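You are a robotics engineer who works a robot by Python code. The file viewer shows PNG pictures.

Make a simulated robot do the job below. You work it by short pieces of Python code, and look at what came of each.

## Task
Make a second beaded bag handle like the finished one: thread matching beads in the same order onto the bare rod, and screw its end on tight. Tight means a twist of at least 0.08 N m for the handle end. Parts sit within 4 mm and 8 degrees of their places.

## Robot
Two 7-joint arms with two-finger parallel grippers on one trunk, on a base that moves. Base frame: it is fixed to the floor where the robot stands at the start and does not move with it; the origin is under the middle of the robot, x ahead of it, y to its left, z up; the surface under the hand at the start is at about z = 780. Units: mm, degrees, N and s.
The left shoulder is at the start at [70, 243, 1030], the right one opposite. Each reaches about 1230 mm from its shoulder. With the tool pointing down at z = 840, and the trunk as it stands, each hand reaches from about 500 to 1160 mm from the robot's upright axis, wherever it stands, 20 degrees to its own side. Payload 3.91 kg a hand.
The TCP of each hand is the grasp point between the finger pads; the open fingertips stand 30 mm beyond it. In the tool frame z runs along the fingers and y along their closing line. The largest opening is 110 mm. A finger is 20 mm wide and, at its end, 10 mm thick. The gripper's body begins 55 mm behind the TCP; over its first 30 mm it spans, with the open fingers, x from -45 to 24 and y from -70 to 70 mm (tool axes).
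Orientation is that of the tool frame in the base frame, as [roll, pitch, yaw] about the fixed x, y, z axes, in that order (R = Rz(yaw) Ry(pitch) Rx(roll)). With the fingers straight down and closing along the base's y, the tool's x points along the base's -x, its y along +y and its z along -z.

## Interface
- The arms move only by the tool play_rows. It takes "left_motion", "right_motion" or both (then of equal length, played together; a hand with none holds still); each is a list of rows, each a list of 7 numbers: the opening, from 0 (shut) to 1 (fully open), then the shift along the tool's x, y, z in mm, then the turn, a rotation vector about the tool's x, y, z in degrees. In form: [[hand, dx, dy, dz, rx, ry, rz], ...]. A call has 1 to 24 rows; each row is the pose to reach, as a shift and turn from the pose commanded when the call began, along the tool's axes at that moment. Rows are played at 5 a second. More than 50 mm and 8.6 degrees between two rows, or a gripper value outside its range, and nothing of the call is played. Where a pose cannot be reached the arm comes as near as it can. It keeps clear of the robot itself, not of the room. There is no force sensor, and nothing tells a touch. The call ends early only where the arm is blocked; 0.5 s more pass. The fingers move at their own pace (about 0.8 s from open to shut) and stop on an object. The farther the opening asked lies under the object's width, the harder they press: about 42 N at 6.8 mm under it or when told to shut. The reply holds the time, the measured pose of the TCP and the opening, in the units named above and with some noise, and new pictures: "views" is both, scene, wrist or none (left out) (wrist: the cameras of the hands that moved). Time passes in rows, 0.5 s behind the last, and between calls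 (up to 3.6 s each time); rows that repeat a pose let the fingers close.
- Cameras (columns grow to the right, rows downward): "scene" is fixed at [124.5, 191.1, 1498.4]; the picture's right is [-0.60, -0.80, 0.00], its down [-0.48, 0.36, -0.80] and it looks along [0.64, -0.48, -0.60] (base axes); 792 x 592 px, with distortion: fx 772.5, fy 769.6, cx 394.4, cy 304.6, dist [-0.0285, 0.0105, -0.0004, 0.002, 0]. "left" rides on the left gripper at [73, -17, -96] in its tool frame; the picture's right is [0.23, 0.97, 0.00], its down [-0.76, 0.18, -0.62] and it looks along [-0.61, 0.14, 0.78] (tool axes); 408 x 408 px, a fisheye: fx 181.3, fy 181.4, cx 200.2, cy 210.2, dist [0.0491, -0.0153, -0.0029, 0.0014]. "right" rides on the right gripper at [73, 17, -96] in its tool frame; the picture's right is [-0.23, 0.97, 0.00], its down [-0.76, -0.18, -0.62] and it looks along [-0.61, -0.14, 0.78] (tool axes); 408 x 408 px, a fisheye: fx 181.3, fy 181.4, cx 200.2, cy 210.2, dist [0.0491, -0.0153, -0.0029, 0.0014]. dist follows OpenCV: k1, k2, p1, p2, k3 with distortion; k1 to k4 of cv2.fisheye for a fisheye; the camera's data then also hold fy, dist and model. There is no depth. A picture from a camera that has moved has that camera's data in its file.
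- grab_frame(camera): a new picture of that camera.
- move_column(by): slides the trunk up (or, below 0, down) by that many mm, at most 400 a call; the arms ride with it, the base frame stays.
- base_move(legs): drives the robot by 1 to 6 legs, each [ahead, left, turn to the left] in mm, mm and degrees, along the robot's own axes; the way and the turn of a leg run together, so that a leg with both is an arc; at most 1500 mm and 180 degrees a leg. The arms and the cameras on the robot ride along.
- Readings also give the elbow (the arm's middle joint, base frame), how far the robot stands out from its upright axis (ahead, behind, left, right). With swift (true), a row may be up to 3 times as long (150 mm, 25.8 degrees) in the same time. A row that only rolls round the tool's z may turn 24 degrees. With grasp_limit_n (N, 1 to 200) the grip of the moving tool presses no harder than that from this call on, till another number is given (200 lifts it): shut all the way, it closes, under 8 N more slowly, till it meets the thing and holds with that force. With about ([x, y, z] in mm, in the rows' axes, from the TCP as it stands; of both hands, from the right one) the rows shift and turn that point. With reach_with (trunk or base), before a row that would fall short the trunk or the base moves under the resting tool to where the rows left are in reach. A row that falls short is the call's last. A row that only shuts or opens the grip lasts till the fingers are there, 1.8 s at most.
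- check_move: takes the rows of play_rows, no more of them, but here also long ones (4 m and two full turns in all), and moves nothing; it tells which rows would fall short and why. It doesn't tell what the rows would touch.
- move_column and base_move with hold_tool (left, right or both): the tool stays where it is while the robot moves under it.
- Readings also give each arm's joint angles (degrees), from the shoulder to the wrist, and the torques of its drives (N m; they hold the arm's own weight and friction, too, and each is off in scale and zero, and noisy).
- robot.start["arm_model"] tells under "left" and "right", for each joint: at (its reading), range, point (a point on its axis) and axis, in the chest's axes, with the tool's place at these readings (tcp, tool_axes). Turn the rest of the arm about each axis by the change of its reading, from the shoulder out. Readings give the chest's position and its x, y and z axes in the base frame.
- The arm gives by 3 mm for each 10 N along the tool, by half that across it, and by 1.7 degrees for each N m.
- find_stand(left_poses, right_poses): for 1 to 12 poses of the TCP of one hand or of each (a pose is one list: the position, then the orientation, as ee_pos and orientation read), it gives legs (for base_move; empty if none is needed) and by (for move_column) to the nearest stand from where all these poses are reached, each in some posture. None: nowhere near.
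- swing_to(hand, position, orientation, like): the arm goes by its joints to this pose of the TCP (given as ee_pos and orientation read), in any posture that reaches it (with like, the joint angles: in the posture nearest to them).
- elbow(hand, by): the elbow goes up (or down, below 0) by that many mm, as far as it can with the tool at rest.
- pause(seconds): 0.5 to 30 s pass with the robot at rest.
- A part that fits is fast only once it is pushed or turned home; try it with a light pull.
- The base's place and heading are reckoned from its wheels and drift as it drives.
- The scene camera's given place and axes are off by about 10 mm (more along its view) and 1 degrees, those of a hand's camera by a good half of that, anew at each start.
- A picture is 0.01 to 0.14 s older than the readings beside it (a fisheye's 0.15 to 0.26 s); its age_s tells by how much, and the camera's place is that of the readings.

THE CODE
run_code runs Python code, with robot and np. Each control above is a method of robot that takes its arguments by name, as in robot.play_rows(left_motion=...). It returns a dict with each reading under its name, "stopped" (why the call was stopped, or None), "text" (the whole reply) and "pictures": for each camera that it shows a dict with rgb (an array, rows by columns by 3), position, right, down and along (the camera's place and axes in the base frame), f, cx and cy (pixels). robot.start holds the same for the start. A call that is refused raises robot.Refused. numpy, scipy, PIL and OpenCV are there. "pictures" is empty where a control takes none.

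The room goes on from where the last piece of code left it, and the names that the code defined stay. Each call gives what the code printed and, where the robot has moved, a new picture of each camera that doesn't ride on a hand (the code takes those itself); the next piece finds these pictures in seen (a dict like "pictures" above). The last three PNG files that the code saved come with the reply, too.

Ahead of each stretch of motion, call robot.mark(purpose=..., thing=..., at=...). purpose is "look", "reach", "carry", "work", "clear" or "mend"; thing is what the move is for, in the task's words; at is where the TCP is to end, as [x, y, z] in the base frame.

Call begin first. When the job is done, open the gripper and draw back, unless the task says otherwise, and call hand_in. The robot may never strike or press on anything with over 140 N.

Request:
begin()

```text
The code runs in /workdir/runs/start0.
time: 0.0
left_ee_pos: [691.6, 76.4, 1179.6]
left_orientation: [179.8, -0.1, 179.9]
left_finger_gap: 109.8
left_joint angles: [118.2, 34.7, -88.3, 100.9, 116.3, -102.3, 69.4]
left_joint torques: [39.14, -7.04, 22.87, -9.67, 0.29, 0.22, 0.14]
left_elbow: [479.9, 518.1, 1249.9]
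right_ee_pos: [593.5, -441.8, 1160.8]
right_orientation: [179.8, 0.0, 179.9]
right_finger_gap: 110.2
right_joint angles: [-9.2, 122.6, 27.4, 112.6, -54.6, 90.7, -146.4]
right_joint torques: [22.38, 31.4, 15.35, -9.23, 0.2, -0.21, 0.08]
right_elbow: [154.0, -687.0, 1326.0]
trunk travel left (down, up): [-475.0, 465.0]
robot x, y, heading: [-2.1, 0.4, -0.1]
stands out: [748.0, 270.0, 597.0, 792.0]
chest position: [8.4, -1.9, 1030.1]
chest axes: [[1.0, 0.0, -0.0078], [0.0, 1.0, 0.0021], [0.0078, -0.0021, 1.0]]
at 0 s; pictures: scene
```

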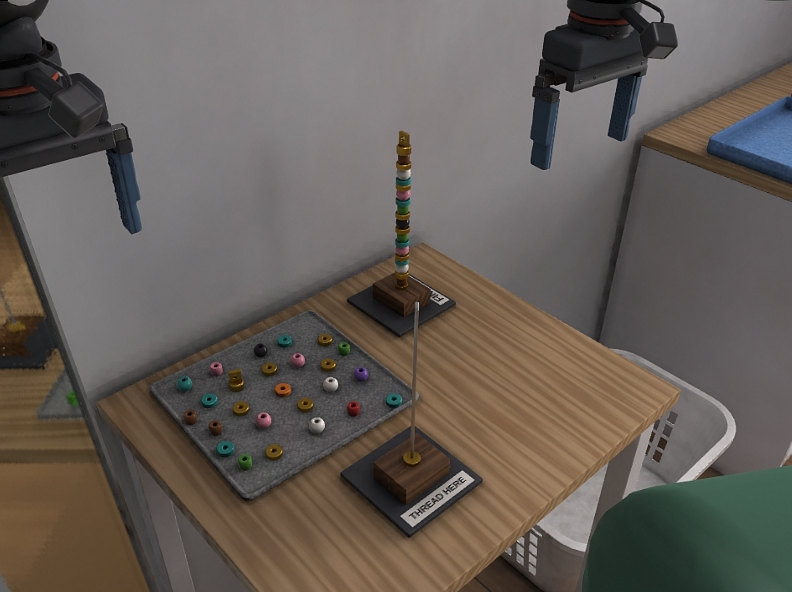

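```python
import numpy as np, cv2
from PIL import Image
print(robot.start.keys())
p=robot.start['pictures']['scene']
print({k:v for k,v in p.items() if k!='rgb'})
print(robot.start['arm_model'])
im=p['rgb']
def save(name,im,box=None,s=1):
    if box: im=im[box[1]:box[3],box[0]:box[2]]
    im=cv2.resize(im,None,fx=s,fy=s,interpolation=cv2.INTER_CUBIC)
    Image.fromarray(im).save(name)
save('a.png',im,(340,115,470,340),5)
save('b.png',im,(140,295,430,505),4)
r=robot.grab_frame(camera='left'); print(r['text'])
L0=r['pictures']['left']
r=robot.grab_frame(camera='right'); print(r['text'])
R0=r['pictures']['right']
save('c.png',np.hstack([L0['rgb'],R0['rgb']]),None,2)
print({k:v for k,v in L0.items() if k!='rgb'})
```

```text
dict_keys(['stopped', 'text', 'time', 'left_ee_pos', 'left_orientation', 'left_finger_gap', 'left_joint angles', 'left_joint torques', 'left_elbow', 'right_ee_pos', 'right_orientation', 'right_finger_gap', 'right_joint angles', 'right_joint torques', 'right_elbow', 'trunk travel left (down, up)', 'robot x, y, heading', 'stands out', 'chest position', 'chest axes', 'pictures', 'arm_model'])
{'position': array([ 124.5,  191.1, 1498.4]), 'right': array([-0.5992, -0.8006,  0.    ]), 'down': array([-0.4793,  0.3587, -0.801 ]), 'along': array([ 0.6413, -0.4799, -0.5986]), 'f': 772.5, 'cx': 394.4, 'cy': 304.6, 'fy': 769.6, 'dist': array([-0.0285,  0.0105, -0.0004,  0.002 ,  0.    ]), 'model': 'radial', 'age_s': 0.065}
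{'left': {'at': [118.21, 34.69, -88.28, 100.87, 116.25, -102.33, 69.44], 'range': [[-66.0, 170.0], [-23.0, 147.0], [-147.0, 147.0], [2.0, 144.0], [-164.0, 164.0], [-115.0, 115.0], [-172.0, 172.0]], 'point': [[62.0, 158.0, 0.9], [62.0, 244.6, 0.7], [179.0, 337.1, 64.5], [470.2, 522.4, 224.5], [554.2, 391.4, 276.3], [669.6, 81.2, 351.4], [670.4, 81.0, 296.4]], 'axis': [[0.0, -1.0, 0.0021], [-0.4795, 0.0018, 0.8775], [-0.7215, -0.57, -0.3931], [0.4943, -0.0265, -0.8689], [-0.3401, 0.914, -0.2214], [-0.9361, -0.3514, -0.0127], [-0.0147, 0.003, 0.9999]], 'slides': [False, False, False, False, False, False, False], 'tcp': [672.4, 80.6, 161.4], 'tool_axes': [[-0.9999, -0.0002, -0.0147], [-0.0002, 1.0, -0.003], [0.0147, -0.003, -0.9999]]}, 'right': {'at': [-9.21, 122.61, 27.37, 112.58, -54.58, 90.67, -146.41], 'range': [[-66.0, 170.0], [-23.0, 147.0], [-147.0, 147.0], [2.0, 144.0], [-164.0, 164.0], [-115.0, 115.0], [-172.0, 172.0]], 'point': [[62.0, -153.7, 1.5], [62.0, -240.4, 1.7], [75.3, -376.9, 88.4], [141.1, -686.1, 299.8], [290.4, -623.2, 325.3], [573.3, -435.7, 333.1], [574.2, -435.9, 278.1]], 'axis': [[0.0, -1.0, 0.0021], [-0.9883, 0.0003, 0.1524], [0.0821, -0.8413, 0.5343], [-0.3404, 0.4802, 0.8084], [0.8334, 0.5523, 0.0229], [-0.5522, 0.8337, -0.0109], [0.0153, -0.0029, -0.9999]], 'slides': [False, False, False, False, False, False, False], 'tcp': [576.2, -436.3, 143.1], 'tool_axes': [[-0.9999, 0.0012, -0.0153], [0.0013, 1.0, -0.0029], [0.0153, -0.0029, -0.9999]]}}
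taken
taken
{'position': array([ 617.5,   59.4, 1276.1]), 'right': array([-2.263e-01,  9.741e-01,  2.000e-04]), 'down': array([0.762 , 0.1769, 0.623 ]), 'along': array([ 0.6068,  0.1411, -0.7822]), 'f': 181.3, 'cx': 200.2, 'cy': 210.2, 'fy': 181.4, 'dist': array([ 0.0491, -0.0153, -0.0029,  0.0014]), 'model': 'fisheye', 'age_s': 0.218}
at 0 s; pictures: a.png, b.png, c.png
```

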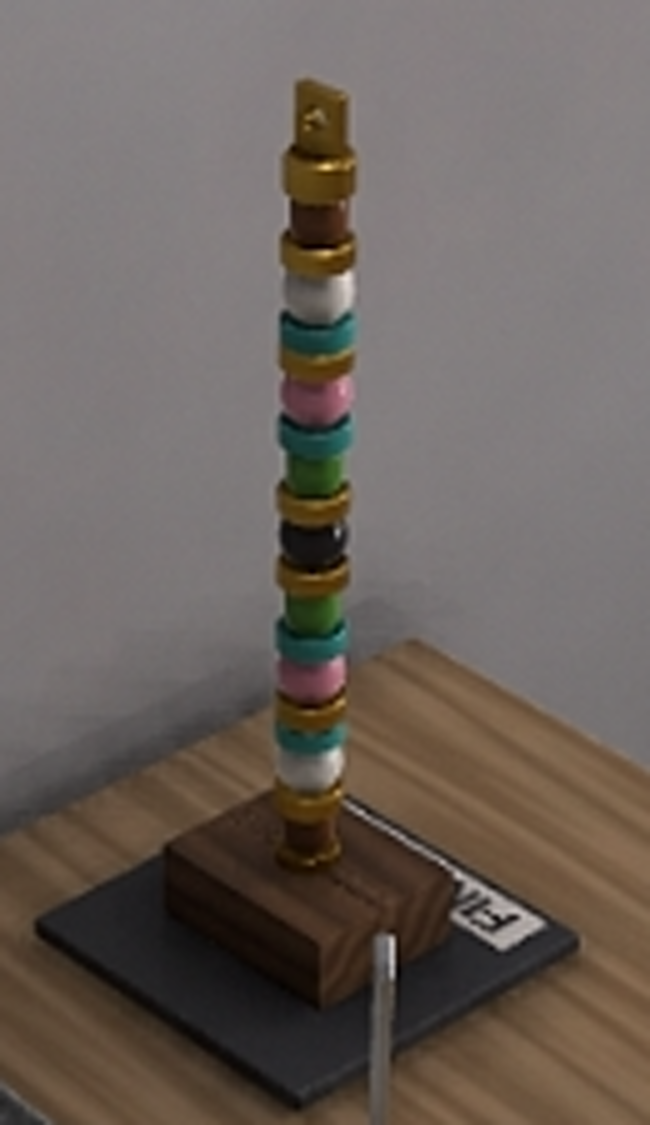

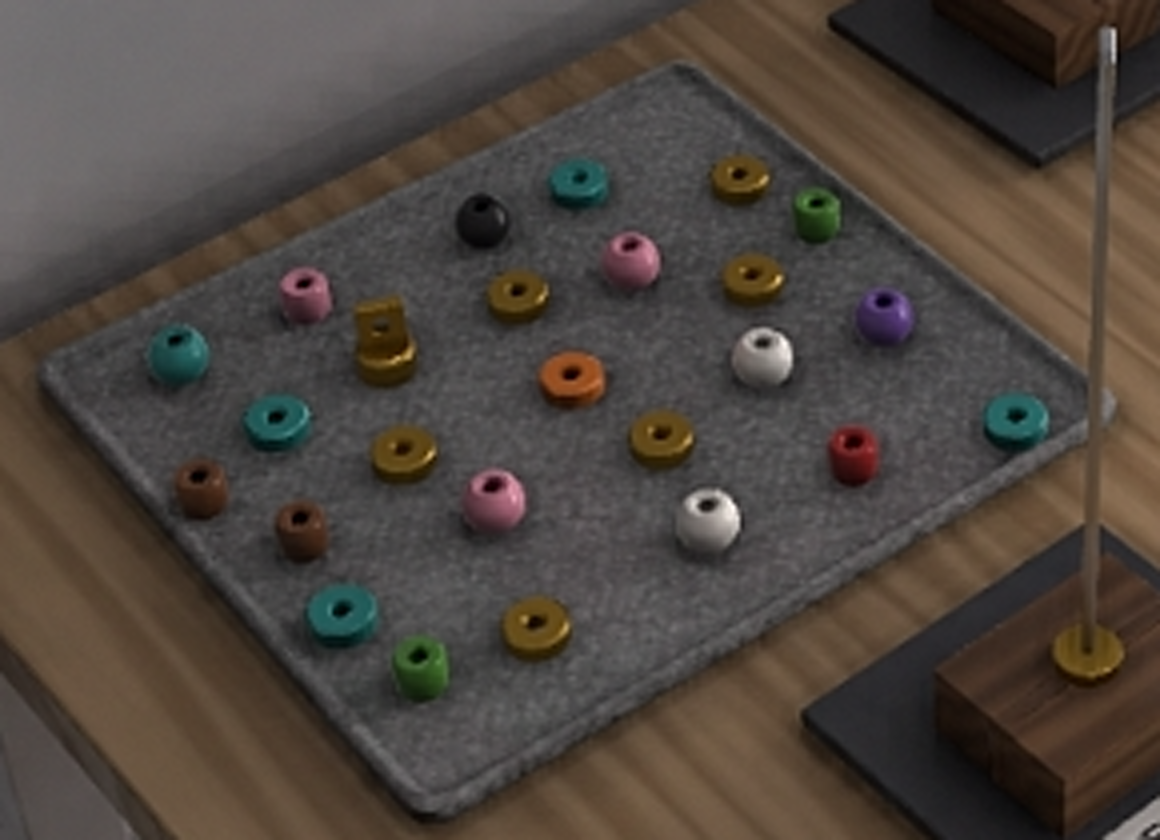

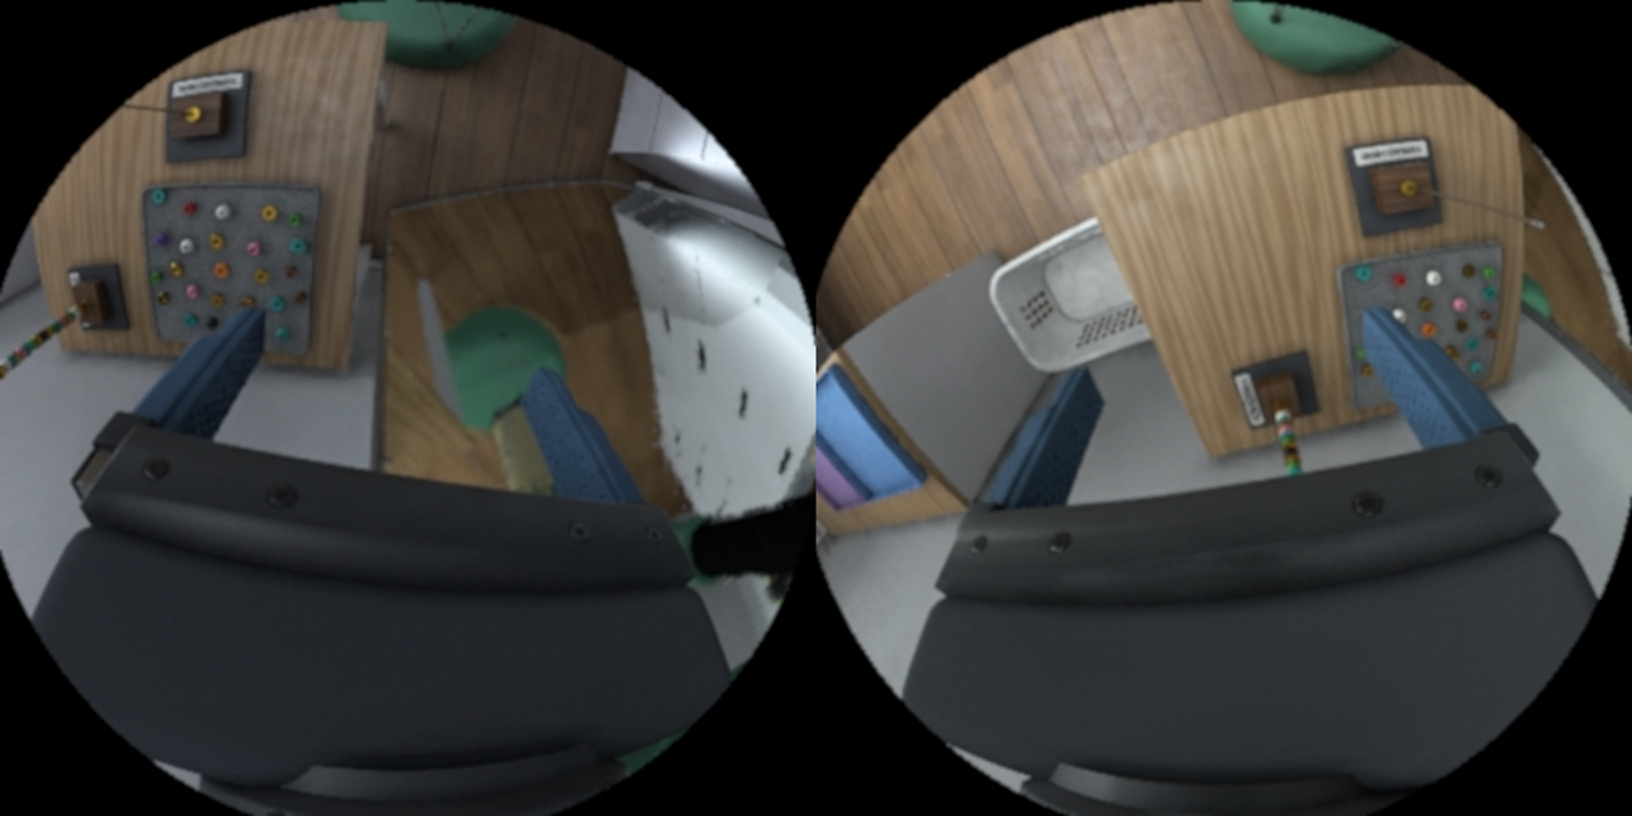

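```python
from scipy.spatial.transform import Rotation as Rot
from scipy.optimize import least_squares
def avg(cam,n=8):
    ps=[robot.grab_frame(camera=cam)['pictures'][cam] for i in range(n)]
    q=dict(ps[-1]); q['rgbf']=np.mean([p['rgb'].astype(np.float32) for p in ps],0); q['rgb']=np.clip(q['rgbf']+.5,0,255).astype(np.uint8)
    for k in ['position','right','down','along']: q[k]=np.mean([p[k] for p in ps],0)
    q['pos_sd']=np.std([p['position'] for p in ps],0)
    return q
r=robot.grab_frame(camera='scene'); print(r.keys())
S0=avg('scene',12); L0=avg('left',8); R0=avg('right',8)
print(L0['pos_sd'],R0['pos_sd'],S0['pos_sd'])
def camR(c):
    R=np.array([c['right'],c['down'],c['along']],float); u,s,vt=np.linalg.svd(R); return u@vt
def proj_c(c,Pc):
    Pc=np.atleast_2d(Pc); d=c['dist']
    if c['model']=='fisheye':
        r=np.hypot(Pc[:,0],Pc[:,1])+1e-12; th=np.arctan2(r,Pc[:,2]); t2=th*th
        td=th*(1+d[0]*t2+d[1]*t2**2+d[2]*t2**3+d[3]*t2**4)
        x=Pc[:,0]/r*td; y=Pc[:,1]/r*td
    else:
        a=Pc[:,0]/Pc[:,2]; b=Pc[:,1]/Pc[:,2]; r2=a*a+b*b; k=1+d[0]*r2+d[1]*r2**2+d[4]*r2**3
        x=a*k+2*d[2]*a*b+d[3]*(r2+2*a*a); y=b*k+d[2]*(r2+2*b*b)+2*d[3]*a*b
    return np.stack([c['f']*x+c['cx'],c['fy']*y+c['cy']],1)
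def proj(c,P):
    P=np.asarray(P,float); o=proj_c(c,(np.atleast_2d(P)-c['position'])@camR(c).T); return o[0] if P.ndim==1 else o
def ray_c(c,uv):
    uv=np.asarray(uv,float); K=np.array([[c['f'],0,c['cx']],[0,c['fy'],c['cy']],[0,0,1]]); d=c['dist']
    if c['model']=='fisheye':
        x=(uv[0]-c['cx'])/c['f']; y=(uv[1]-c['cy'])/c['fy']; td=np.hypot(x,y)+1e-12; th=td
        for i in range(30):
            t2=th*th; th=td/(1+d[0]*t2+d[1]*t2**2+d[2]*t2**3+d[3]*t2**4)
        v=np.array([x/td*np.sin(th),y/td*np.sin(th),np.cos(th)])
    else:
        n=cv2.undistortPoints(uv.reshape(1,1,2),K,d).ravel(); v=np.array([n[0],n[1],1.])
    return v/np.linalg.norm(v)
def ray(c,uv): return camR(c).T@ray_c(c,uv)
def onz(c,uv,z):
    v=ray(c,uv); return c['position']+v*(z-c['position'][2])/v[2]
def tri(obs):
    A=np.zeros((3,3)); b=np.zeros(3)
    for c,uv in obs:
        v=ray(c,uv); M=np.eye(3)-np.outer(v,v); A+=M; b+=M@c['position']
    P=np.linalg.solve(A,b); return P,[np.round(proj(c,P)-uv,1) for c,uv in obs]
def zoom(name,im,box,s,grid=10,pts=None,gain=1.0):
    x0,y0,x1,y1=box
    z=cv2.resize(np.clip(im[y0:y1,x0:x1].astype(np.float32)*gain,0,255).astype(np.uint8),None,fx=s,fy=s,interpolation=cv2.INTER_CUBIC)
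    z=np.ascontiguousarray(z)
    if grid:
        for x in range((x0//grid+1)*grid,x1,grid):
            X=int((x-x0+.5)*s); cv2.line(z,(X,0),(X,8),(255,255,0),1); cv2.putText(z,str(x),(X-12,20),0,.38,(255,255,0),1)
        for y in range((y0//grid+1)*grid,y1,grid):
            Y=int((y-y0+.5)*s); cv2.line(z,(0,Y),(8,Y),(255,255,0),1); cv2.putText(z,str(y),(10,Y+4),0,.38,(255,255,0),1)
    if pts is not None:
        for u,v in np.atleast_2d(pts):
            cv2.circle(z,(int(round(((u-x0+.5)*s-.5)*16)),int(round(((v-y0+.5)*s-.5)*16))),20,(255,0,0),-1,cv2.LINE_AA,4)
    if name: Image.fromarray(z).save(name)
    return z
zoom('a.png',S0['rgb'],(140,295,430,505),5,gain=1.3)
zoom('b.png',L0['rgb'],(0,20,180,200),6,gain=1.3)
zoom('c.png',R0['rgb'],(200,60,380,240),6,gain=1.3)
print(onz(S0,(411,458),815), onz(S0,(283,389),790), onz(S0,(422,243),780), onz(S0,(98,401),780))
```

```text
dict_keys(['stopped', 'text', 'taken', 'pictures'])
[0.00000000e+00 7.10542736e-15 2.27373675e-13] [0.00000000e+00 5.68434189e-14 0.00000000e+00] [0.00000000e+00 5.68434189e-14 2.27373675e-13]
[ 604.54667733 -192.27580535  815.        ] [ 821.13636415 -144.0397064   790.        ] [1009.19846552 -530.94357699  780.        ] [958.65283613  62.35429891 780.        ]
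at 0 s; pictures: a.png, b.png, c.png
```

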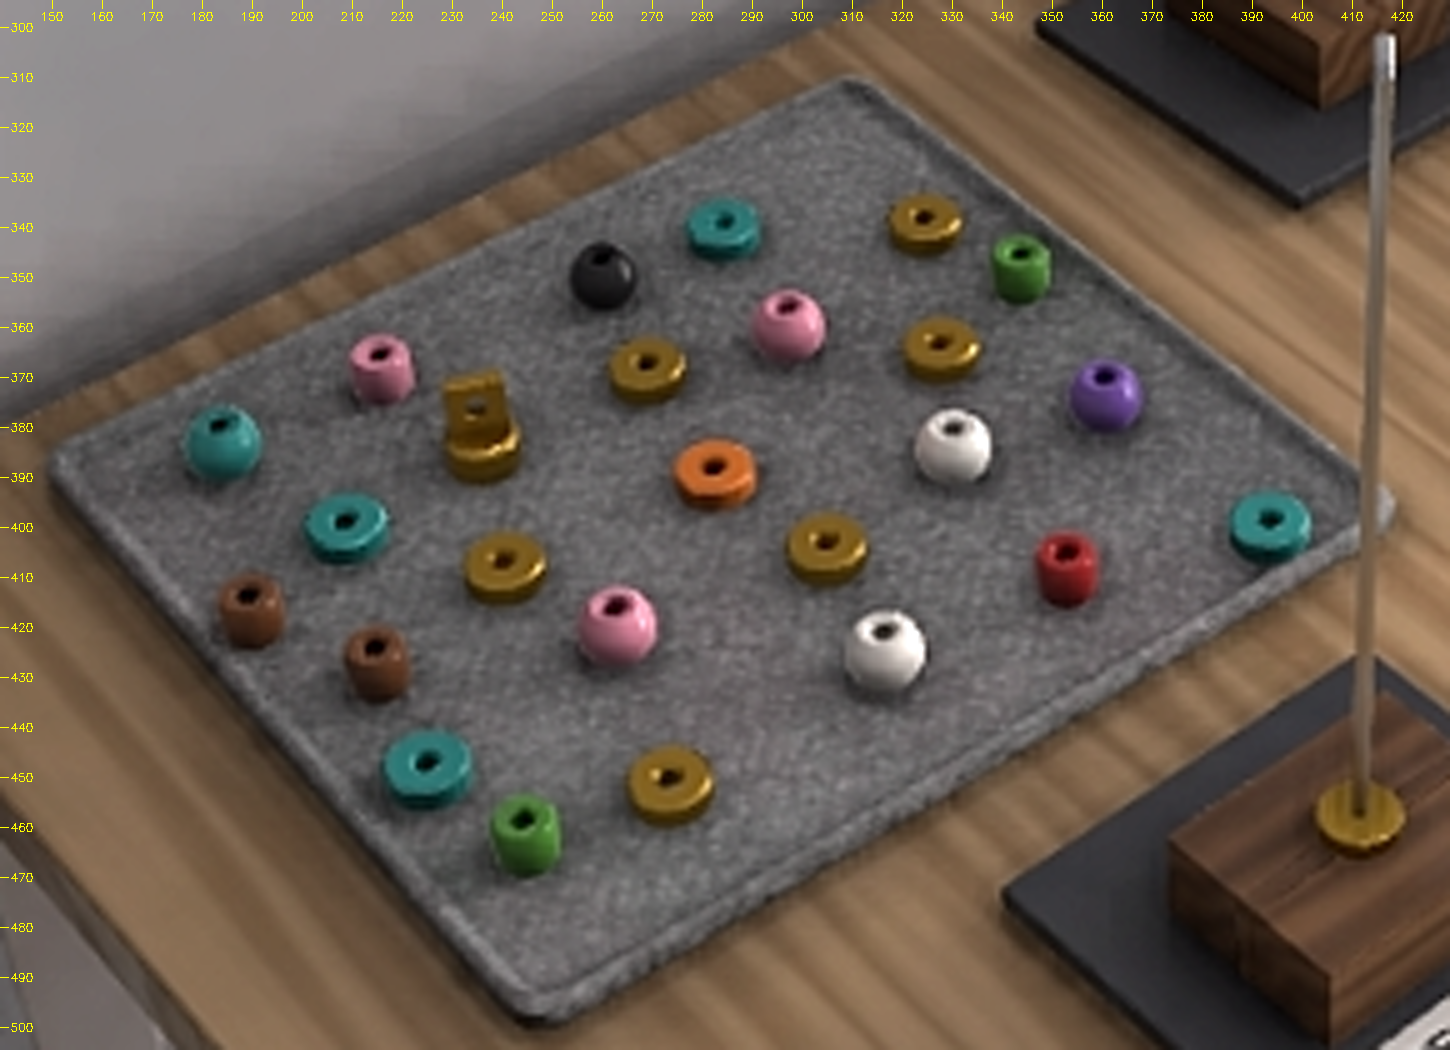

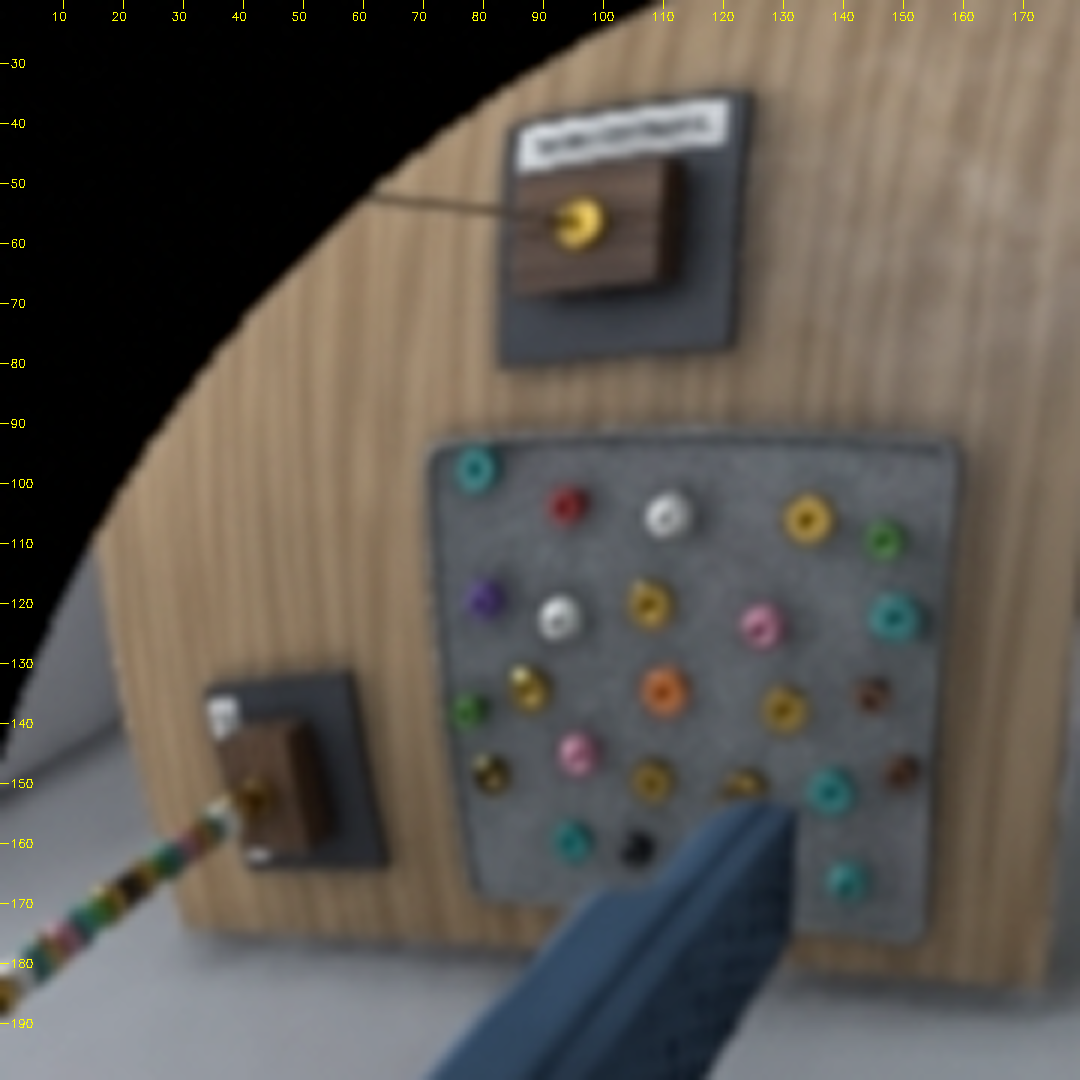

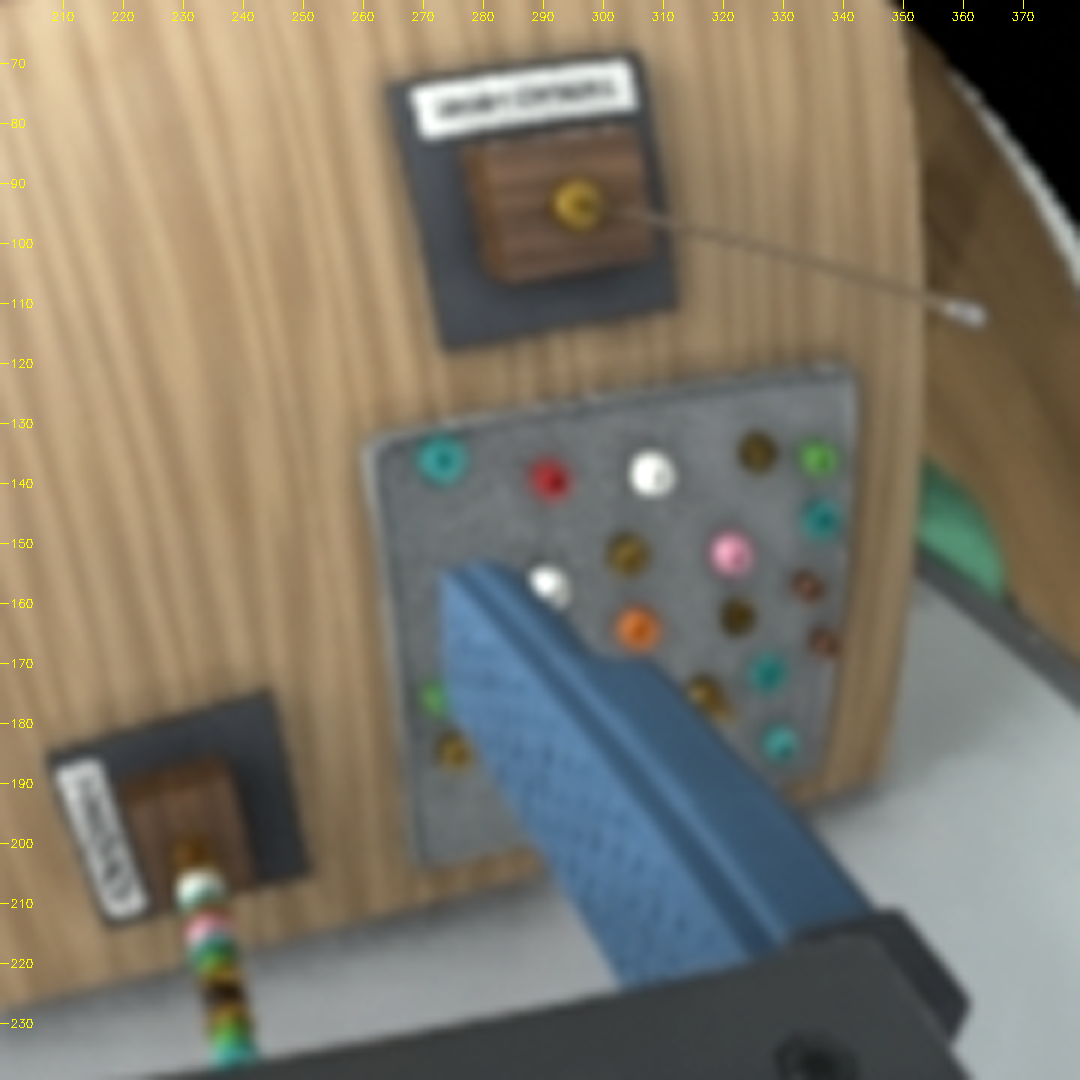

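```python
def zp(X,Y,x0,y0,s): return np.array([x0+(X+.5)/s-.5,y0+(Y+.5)/s-.5])
sc=dict(tealball=(223,443),pinktube=(381,369),black=(603,276),teal1=(724,230),gold1=(925,224),green1=(1021,268),pink1=(789,326),gold2=(941,349),gold3=(647,371),purple=(1106,396),white1=(953,446),orange=(715,474),teal2=(347,528),gold4=(505,568),gold5=(827,549),red=(1067,569),teal3=(1270,526),brown1=(251,611),brown2=(377,663),pink2=(618,626),white2=(885,650),teal4=(428,769),gold6=(670,785),green2=(526,835),flange=(1360,816),rodtop=(1385,38),end=(483,450))
lf=dict(teal3=(475,468),red=(568,506),white2=(667,515),gold6=(808,519),green2=(884,540),purple=(485,599),white1=(559,618),gold5=(650,604),pink2=(762,626),teal4=(895,617),green1=(468,711),gold2=(529,690),orange=(664,692),gold4=(785,709),brown2=(873,695),gold1=(490,774),pink1=(578,754),gold3=(653,782),teal2=(830,791),brown1=(902,772),teal1=(573,842),black=(638,848),tealball=(847,881),flange=(578,222))
rt=dict(teal3=(442,460),red=(550,479),white2=(652,474),gold6=(758,453),green2=(819,458),teal4=(822,519),gold5=(628,554),pink2=(732,554),brown2=(807,585),orange=(638,629),gold4=(737,618),brown1=(823,642),teal2=(768,674),tealball=(780,743),flange=(578,204),rodtop=(980,317))
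sc={k:zp(*v,140,295,5) for k,v in sc.items()}; lf={k:zp(*v,0,20,6) for k,v in lf.items()}; rt={k:zp(*v,200,60,6) for k,v in rt.items()}
for k in sc:
    obs=[(S0,sc[k])]+([(L0,lf[k])] if k in lf else [])+([(R0,rt[k])] if k in rt else [])
    if len(obs)>1:
        P,res=tri(obs); print(k,P.round(1),res, onz(S0,sc[k],790).round(1))
zoom('a.png',S0['rgb'],(385,125,425,215),12,gain=1.4)
zoom('b.png',S0['rgb'],(385,205,425,295),12,gain=1.4)
zoom('c.png',S0['rgb'],(395,295,435,335),20,gain=1.3)
```

```text
tealball [872.2 -50.3 804.1] [array([16.3,  5.7]), array([3.2, 3. ]), array([2.1, 2.4])] [911.1 -42.4 790. ]
black [ 828.6 -130.5  868.4] [array([ 5.3, -4.7]), array([ 3.4, -0.2])] [ 911.5 -159.3  790. ]
teal1 [ 832.5 -166.6  863.2] [array([ 4.3, -4.6]), array([ 3. , -0.4])] [ 908.8 -197.5  790. ]
gold1 [ 805.  -209.7  862. ] [array([ 3.4, -4.4]), array([ 2.6, -0.6])] [ 876.3 -245.5  790. ]
green1 [ 777.3 -221.   859.7] [array([ 3.3, -4.4]), array([ 2.6, -0.6])] [ 843.2 -256.7  790. ]
pink1 [ 791.3 -161.9  861.7] [array([ 4.8, -5. ]), array([ 3.4, -0.4])] [ 861.  -190.5  790. ]
gold2 [ 767.1 -190.5  855.2] [array([ 4. , -4.6]), array([ 2.9, -0.4])] [ 827.3 -219.3  790. ]
gold3 [ 802.7 -127.9  856.2] [array([ 5.7, -5. ]), array([ 3.6, -0.1])] [ 868.2 -149.2  790. ]
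purple [ 728.7 -213.9  853.7] [array([ 3.5, -4.3]), array([ 2.7, -0.4])] [ 783.9 -244.9  790. ]
white1 [ 734.3 -173.7  855.8] [array([ 4.7, -5.1]), array([ 3.4, -0.3])] [ 792.  -200.3  790. ]
orange [ 789.6 -150.2  800.6] [array([16.,  5.]), array([2.7, 2.7]), array([3. , 2.8])] [ 820.8 -143.2  790. ]
teal2 [828.2 -63.6 800. ] [array([16.4,  5.6]), array([3., 3.]), array([2.4, 2.5])] [860.7 -54.7 790. ]
gold4 [791.1 -89.2 800.1] [array([16.3,  5.6]), array([2.7, 3. ]), array([2.7, 2.6])] [822.4 -81.2 790. ]
gold5 [ 747.5 -158.6  801.6] [array([16.3,  4.9]), array([2.5, 2.7]), array([3.4, 3. ])] [ 778.3 -152.2  790. ]
red [ 703.6 -202.3  804.3] [array([16.1,  4.4]), array([2.2, 2.4]), array([3.8, 3.1])] [ 734.7 -198.3  790. ]
teal3 [ 687.4 -254.4  803.6] [array([16. ,  3.4]), array([2. , 2.4]), array([4.2, 2.8])] [ 716.  -250.2  790. ]
brown1 [812.  -29.5 802.4] [array([16.7,  6.2]), array([3. , 3.1]), array([2.4, 2.6])] [847.4 -21.1 790. ]
brown2 [776.6 -46.9 803.1] [array([17.,  6.]), array([3. , 2.9]), array([2.7, 2.9])] [811.2 -38.9 790. ]
pink2 [ 751.3 -100.5  806. ] [array([16.7,  4.9]), array([2.9, 3. ]), array([3. , 2.7])] [786.2 -94.5 790. ]
white2 [ 705.2 -149.7  806.5] [array([16.9,  4.3]), array([2.7, 2.8]), array([3.5, 2.9])] [ 738.1 -144.7  790. ]
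teal4 [739.7 -41.4 801.9] [array([17.1,  5.5]), array([3., 3.]), array([2.7, 2.8])] [770.8 -32.7 790. ]
gold6 [701.6 -85.9 801.7] [array([17.,  5.]), array([2.7, 2.9]), array([3.2, 2.9])] [730.7 -78.  790. ]
green2 [705.5 -49.7 804.9] [array([17.3,  5. ]), array([3.1, 2.8]), array([2.9, 2.9])] [737.3 -41.9 790. ]
flange [ 577.5 -196.1  830.3] [array([16.8,  3.9]), array([1.7, 2.4]), array([4.7, 3.4])] [ 621.9 -207.1  790. ]
rodtop [ 583.1 -191.7 1043.9] [array([10.5,  9.5]), array([4.7, 8.3])] [ 867.9 -407.9  790. ]
at 0 s; pictures: a.png, b.png, c.png
```

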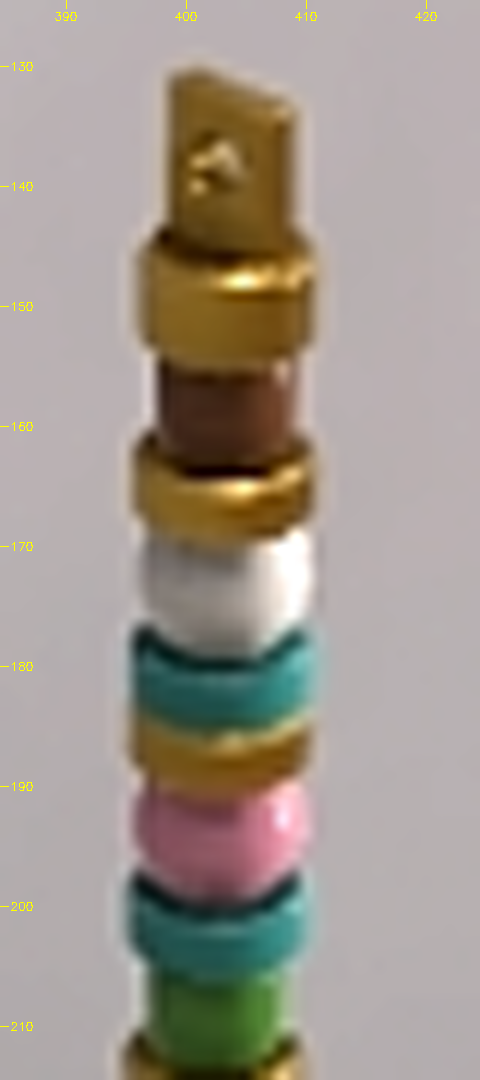

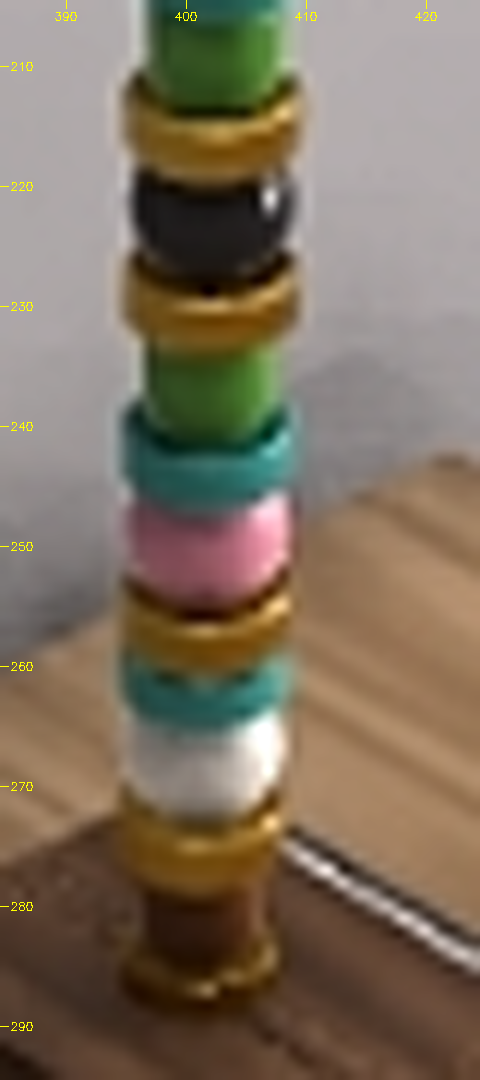

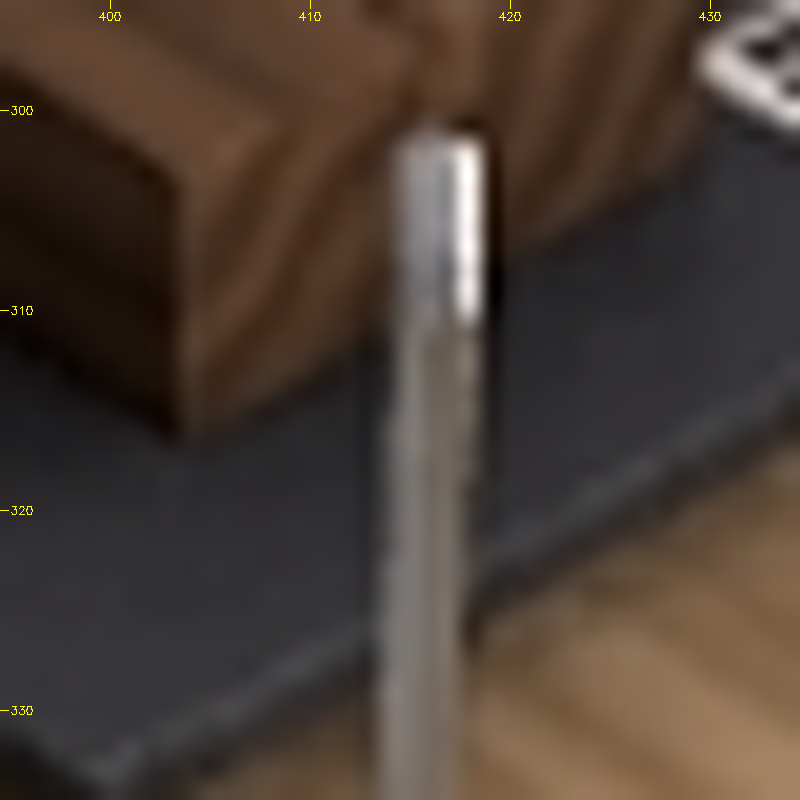

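```python
def Rm(o): return Rot.from_euler('xyz',o,degrees=True).as_matrix()
st=robot.start
TL0=(np.array(st['left_ee_pos']),Rm(st['left_orientation'])); TR0=(np.array(st['right_ee_pos']),Rm(st['right_orientation']))
def tipc(T,gap,z=30):
    return np.array([T[0]+T[1]@np.array([x,s*(gap/2+t),z]) for s in (-1,1) for t in (0,10) for x in (-10,10)])
print(proj(S0,tipc(TL0,110)).round(1)); print(proj(S0,tipc(TR0,110)).round(1))
print(proj(L0,tipc(TL0,110)).round(1)); print(proj(R0,tipc(TR0,110)).round(1))
for c,T in((L0,TL0),(R0,TR0)):
    print(T[1].T@(c['position']-T[0]), (camR(c)@T[1]).round(4))
a=zoom(None,S0['rgb'],(85,115,165,245),7,gain=1.6,pts=proj(S0,tipc(TL0,110)))
b=zoom(None,S0['rgb'],(515,55,665,185),7,gain=1.6,pts=proj(S0,tipc(TR0,110)))
Image.fromarray(np.hstack([a,b])).save('a.png')
zoom('b.png',L0['rgb'],(50,140,340,270),5,gain=1.6,pts=proj(L0,tipc(TL0,110)))
zoom('c.png',R0['rgb'],(70,140,360,270),5,gain=1.6,pts=proj(R0,tipc(TR0,110)))
```

```text
[[150.  237.5]
 [159.3 247.5]
 [161.  233.9]
 [170.4 243.7]
 [ 18.8 281. ]
 [ 26.  292.7]
 [  5.8 285.3]
 [ 12.8 297.2]]
[[631.7 141.9]
 [646.2 148.2]
 [637.5 139.7]
 [652.  145.9]
 [562.9 168.3]
 [577.3 175.5]
 [556.2 170.9]
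 [570.5 178.1]]
[[133.3 184.3]
 [134.  162.7]
 [122.1 182.3]
 [122.1 160.7]
 [256.5 208.2]
 [265.7 190.2]
 [266.  210.2]
 [275.5 192.7]]
[[142.1 205.4]
 [132.9 186.8]
 [132.6 207.4]
 [123.  189.4]
 [267.6 181.3]
 [266.8 159.1]
 [279.  179.4]
 [279.  157.2]]
[ 74.23852793 -16.79280249 -96.42978148] [[ 0.228   0.9737  0.0036]
 [-0.7606  0.1804 -0.6237]
 [-0.6079  0.1394  0.7817]]
[ 70.12973835  17.31157834 -95.64015399] [[-0.2266  0.974   0.003 ]
 [-0.763  -0.1756 -0.6221]
 [-0.6054 -0.1433  0.7829]]
at 0 s; pictures: a.png, b.png, c.png
```

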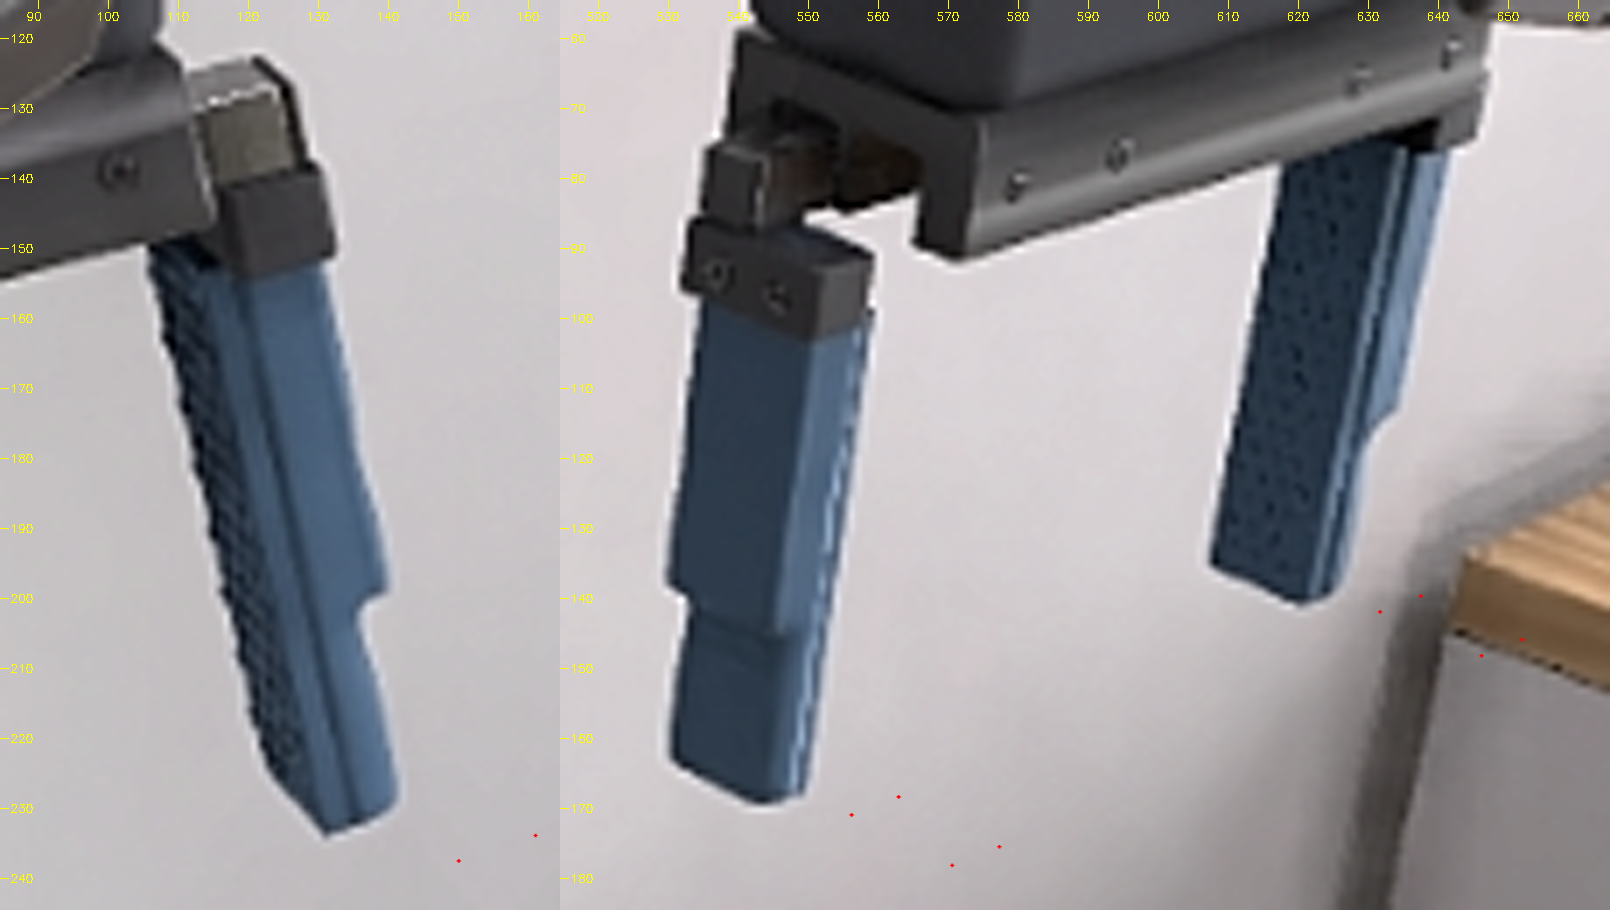

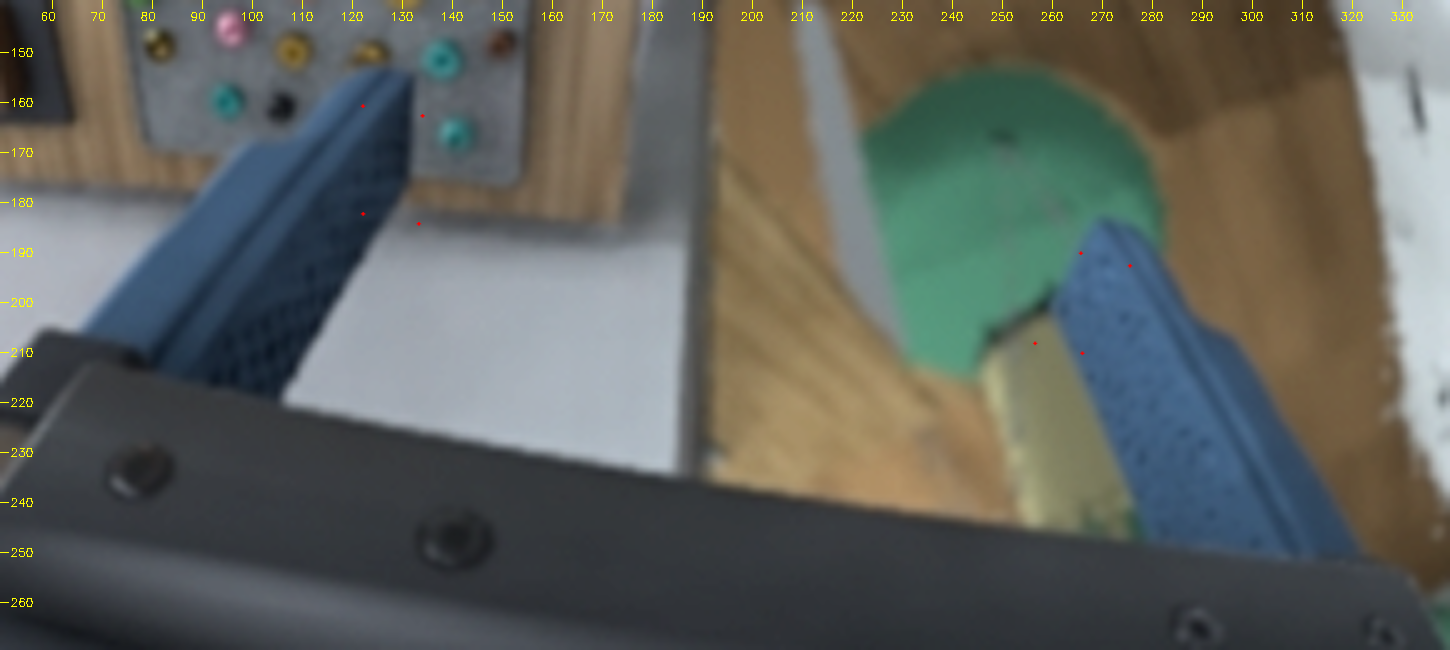

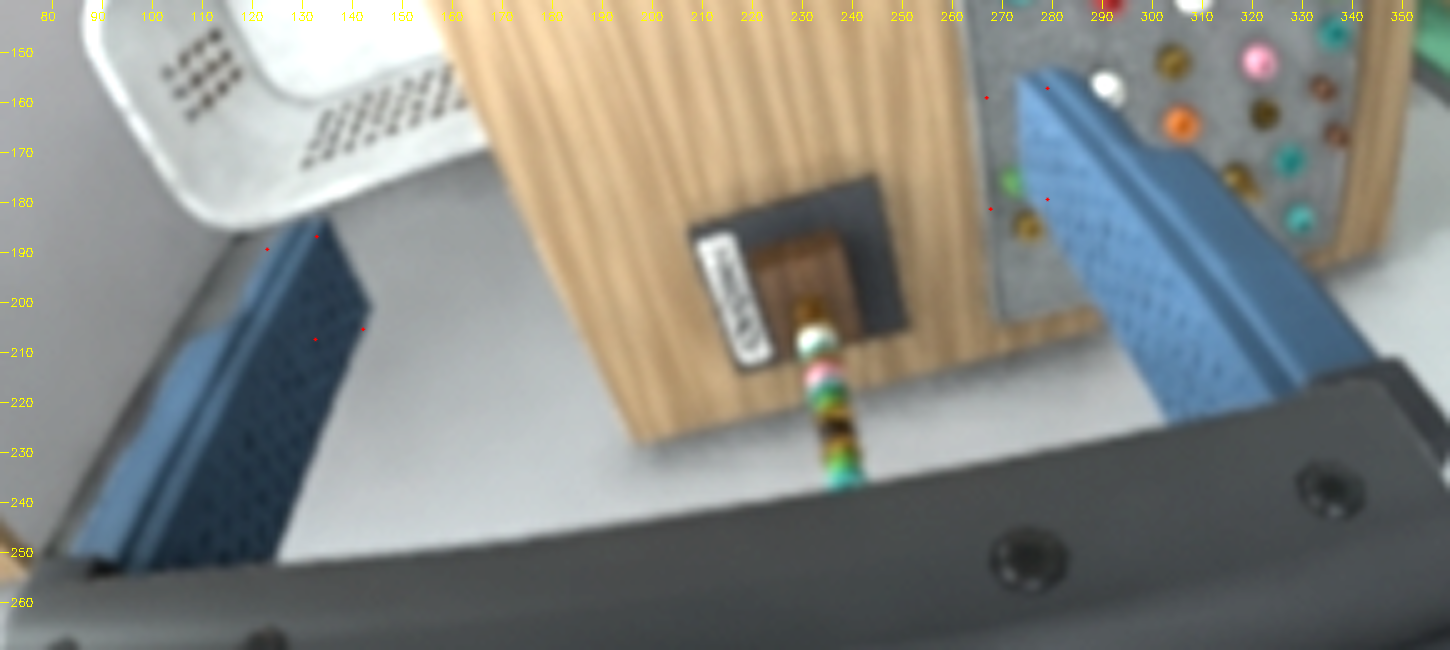

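```python
def corr(c,d):
    # d: shift (camera axes, mm) and rotation vector (camera axes, deg)
    R=camR(c); q=dict(c); q['position']=c['position']+R.T@d[:3]
    R2=Rot.from_rotvec(np.radians(d[3:6])).as_matrix().T@R
    q['right'],q['down'],q['along']=R2; return q
def tp(T,p): return T[0]+T[1]@np.array(p,float)
known=[('S',tp(TL0,(-10,-55,30)),(123.1,224.3)),('S',tp(TL0,(10,-55,30)),(131.3,234.3)),('S',tp(TL0,(10,-65,30)),(141.4,230.0)),
('S',tp(TR0,(-10,-55,30)),(607.3,135.6)),('S',tp(TR0,(10,-55,30)),(621,141.3)),('S',tp(TR0,(-10,65,30)),(530,163.1)),('S',tp(TR0,(10,65,30)),(543.9,170)),('S',tp(TR0,(10,55,30)),(549.6,168)),
('L',tp(TL0,(-10,-55,30)),(131.2,176.6)),('L',tp(TL0,(10,-55,30)),(132.2,154)),('L',tp(TL0,(-10,55,30)),(259.6,199.2)),('L',tp(TL0,(10,55,30)),(269.6,183)),
('R',tp(TR0,(-10,-55,30)),(144,200.6)),('R',tp(TR0,(10,-55,30)),(134.6,182.2)),('R',tp(TR0,(-10,55,30)),(274,177.6)),('R',tp(TR0,(10,55,30)),(273.2,154.6))]
names=[k for k in sc if k in lf or k in rt]
def f(x,pr=False):
    C={'S':corr(S0,x[:6]),'L':corr(L0,x[6:12]),'R':corr(R0,x[12:18])}
    P=x[18:].reshape(-1,3); r=[x[:3]/[8,8,14],x[3:6]/1.,x[6:9]/4,x[9:12]/.6,x[12:15]/4,x[15:18]/.6]
    for c,p,uv in known:
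        e=proj(C[c],p)-uv; r.append(e/1.5)
        if pr: print(c,e.round(1))
    for k,p in zip(names,P):
        es=[proj(C[c],p)-o[k] for c,o in (('S',sc),('L',lf),('R',rt)) if k in o]
        r+= [e/.35 for e in es]
        if pr: print(k,p.round(1),np.round(es,1).tolist())
    d=dict(zip(names,P)); r.append((d['flange'][:2]-d['rodtop'][:2])/1.)
    return np.concatenate(r)
x0=np.r_[np.zeros(18),np.ravel([onz(S0,sc[k],1040 if k=='rodtop' else 800) for k in names])]
s=least_squares(f,x0); f(s.x,True); print(s.x[:18].reshape(3,6).round(2), s.cost)
BA0=s.x.copy()
```

```text
S [-1.   0.2]
S [-0.2 -0.1]
S [1.  0.6]
S [-1.  -0.4]
S [-0.6  0.1]
S [ 0.5 -0.3]
S [ 0.5 -0.1]
S [ 1.6 -0.6]
L [ 0.6 -0. ]
L [ 0.5 -0.3]
L [-0.4  2.1]
L [-1.1 -0.7]
R [0.8 1.1]
R [0.7 0.3]
R [-0.8 -0.8]
R [-0.6 -0.8]
tealball [876.7 -60.  791.1] [[0.1, -0.1], [0.3, 0.0], [-0.0, -0.0]]
black [ 875.6 -174.6  792.6] [[-0.1, 0.1], [-0.3, -0.0]]
teal1 [ 881.1 -216.6  785.2] [[-0.0, 0.0], [-0.2, 0.0]]
gold1 [ 846.4 -263.   788. ] [[0.0, -0.0], [0.1, -0.0]]
green1 [ 811.9 -272.9  789.8] [[0.0, -0.0], [0.1, -0.0]]
pink1 [ 829.1 -207.   790.1] [[0.1, -0.1], [0.2, -0.0]]
gold2 [ 799.1 -237.2  786.8] [[-0.0, 0.0], [-0.0, 0.0]]
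gold3 [ 841.8 -168.5  784.4] [[-0.0, 0.0], [-0.1, -0.0]]
purple [ 752.8 -260.2  790.4] [[-0.1, 0.1], [-0.2, 0.0]]
white1 [ 759.6 -215.3  791.8] [[0.1, -0.1], [0.2, 0.0]]
orange [ 793.  -161.4  786.3] [[-0.0, 0.0], [-0.0, -0.1], [-0.0, 0.1]]
teal2 [832.3 -73.4 786.3] [[0.0, -0.0], [0.1, -0.0], [-0.0, -0.0]]
gold4 [794.6 -99.4 786.2] [[-0.0, 0.1], [-0.2, 0.1], [0.0, -0.1]]
gold5 [ 750.4 -169.8  786.9] [[0.0, 0.1], [-0.0, -0.0], [0.1, 0.2]]
red [ 705.5 -214.3  789.1] [[-0.1, 0.1], [-0.1, -0.1], [-0.0, 0.2]]
teal3 [ 688.8 -267.3  787.3] [[-0.1, -0.1], [0.2, 0.0], [-0.1, -0.2]]
brown1 [815.9 -38.8 789.3] [[0.0, 0.1], [-0.1, 0.1], [0.1, 0.1]]
brown2 [780.3 -56.2 789.4] [[0.1, 0.1], [-0.1, -0.0], [0.2, 0.3]]
pink2 [ 754.5 -110.6  791.2] [[0.0, -0.1], [0.2, 0.1], [-0.0, -0.2]]
white2 [ 707.5 -160.4  790.9] [[0.1, -0.1], [0.3, 0.1], [0.0, -0.1]]
teal4 [742.8 -50.5 787.2] [[-0.0, -0.0], [-0.1, -0.0], [-0.0, -0.0]]
gold6 [703.9 -95.6 786.5] [[-0.0, -0.0], [-0.0, 0.0], [-0.0, -0.1]]
green2 [708.1 -58.7 789.4] [[-0.0, -0.1], [0.2, -0.1], [-0.2, -0.0]]
flange [ 576.4 -207.3  815. ] [[-0.2, 0.1], [-0.3, 0.0], [-0.0, -0.1]]
rodtop [ 576.8 -206.9 1040. ] [[0.1, 0.0], [0.0, 0.1]]
[[14.39 10.85 -2.78  0.06  0.86 -0.26]
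 [-1.33  5.9   5.57  0.07  0.2   0.28]
 [-2.67  2.25  3.68 -0.34 -0.33  0.11]] 16.54219637727983
at 0 s; pictures: none, as the robot has not moved
```

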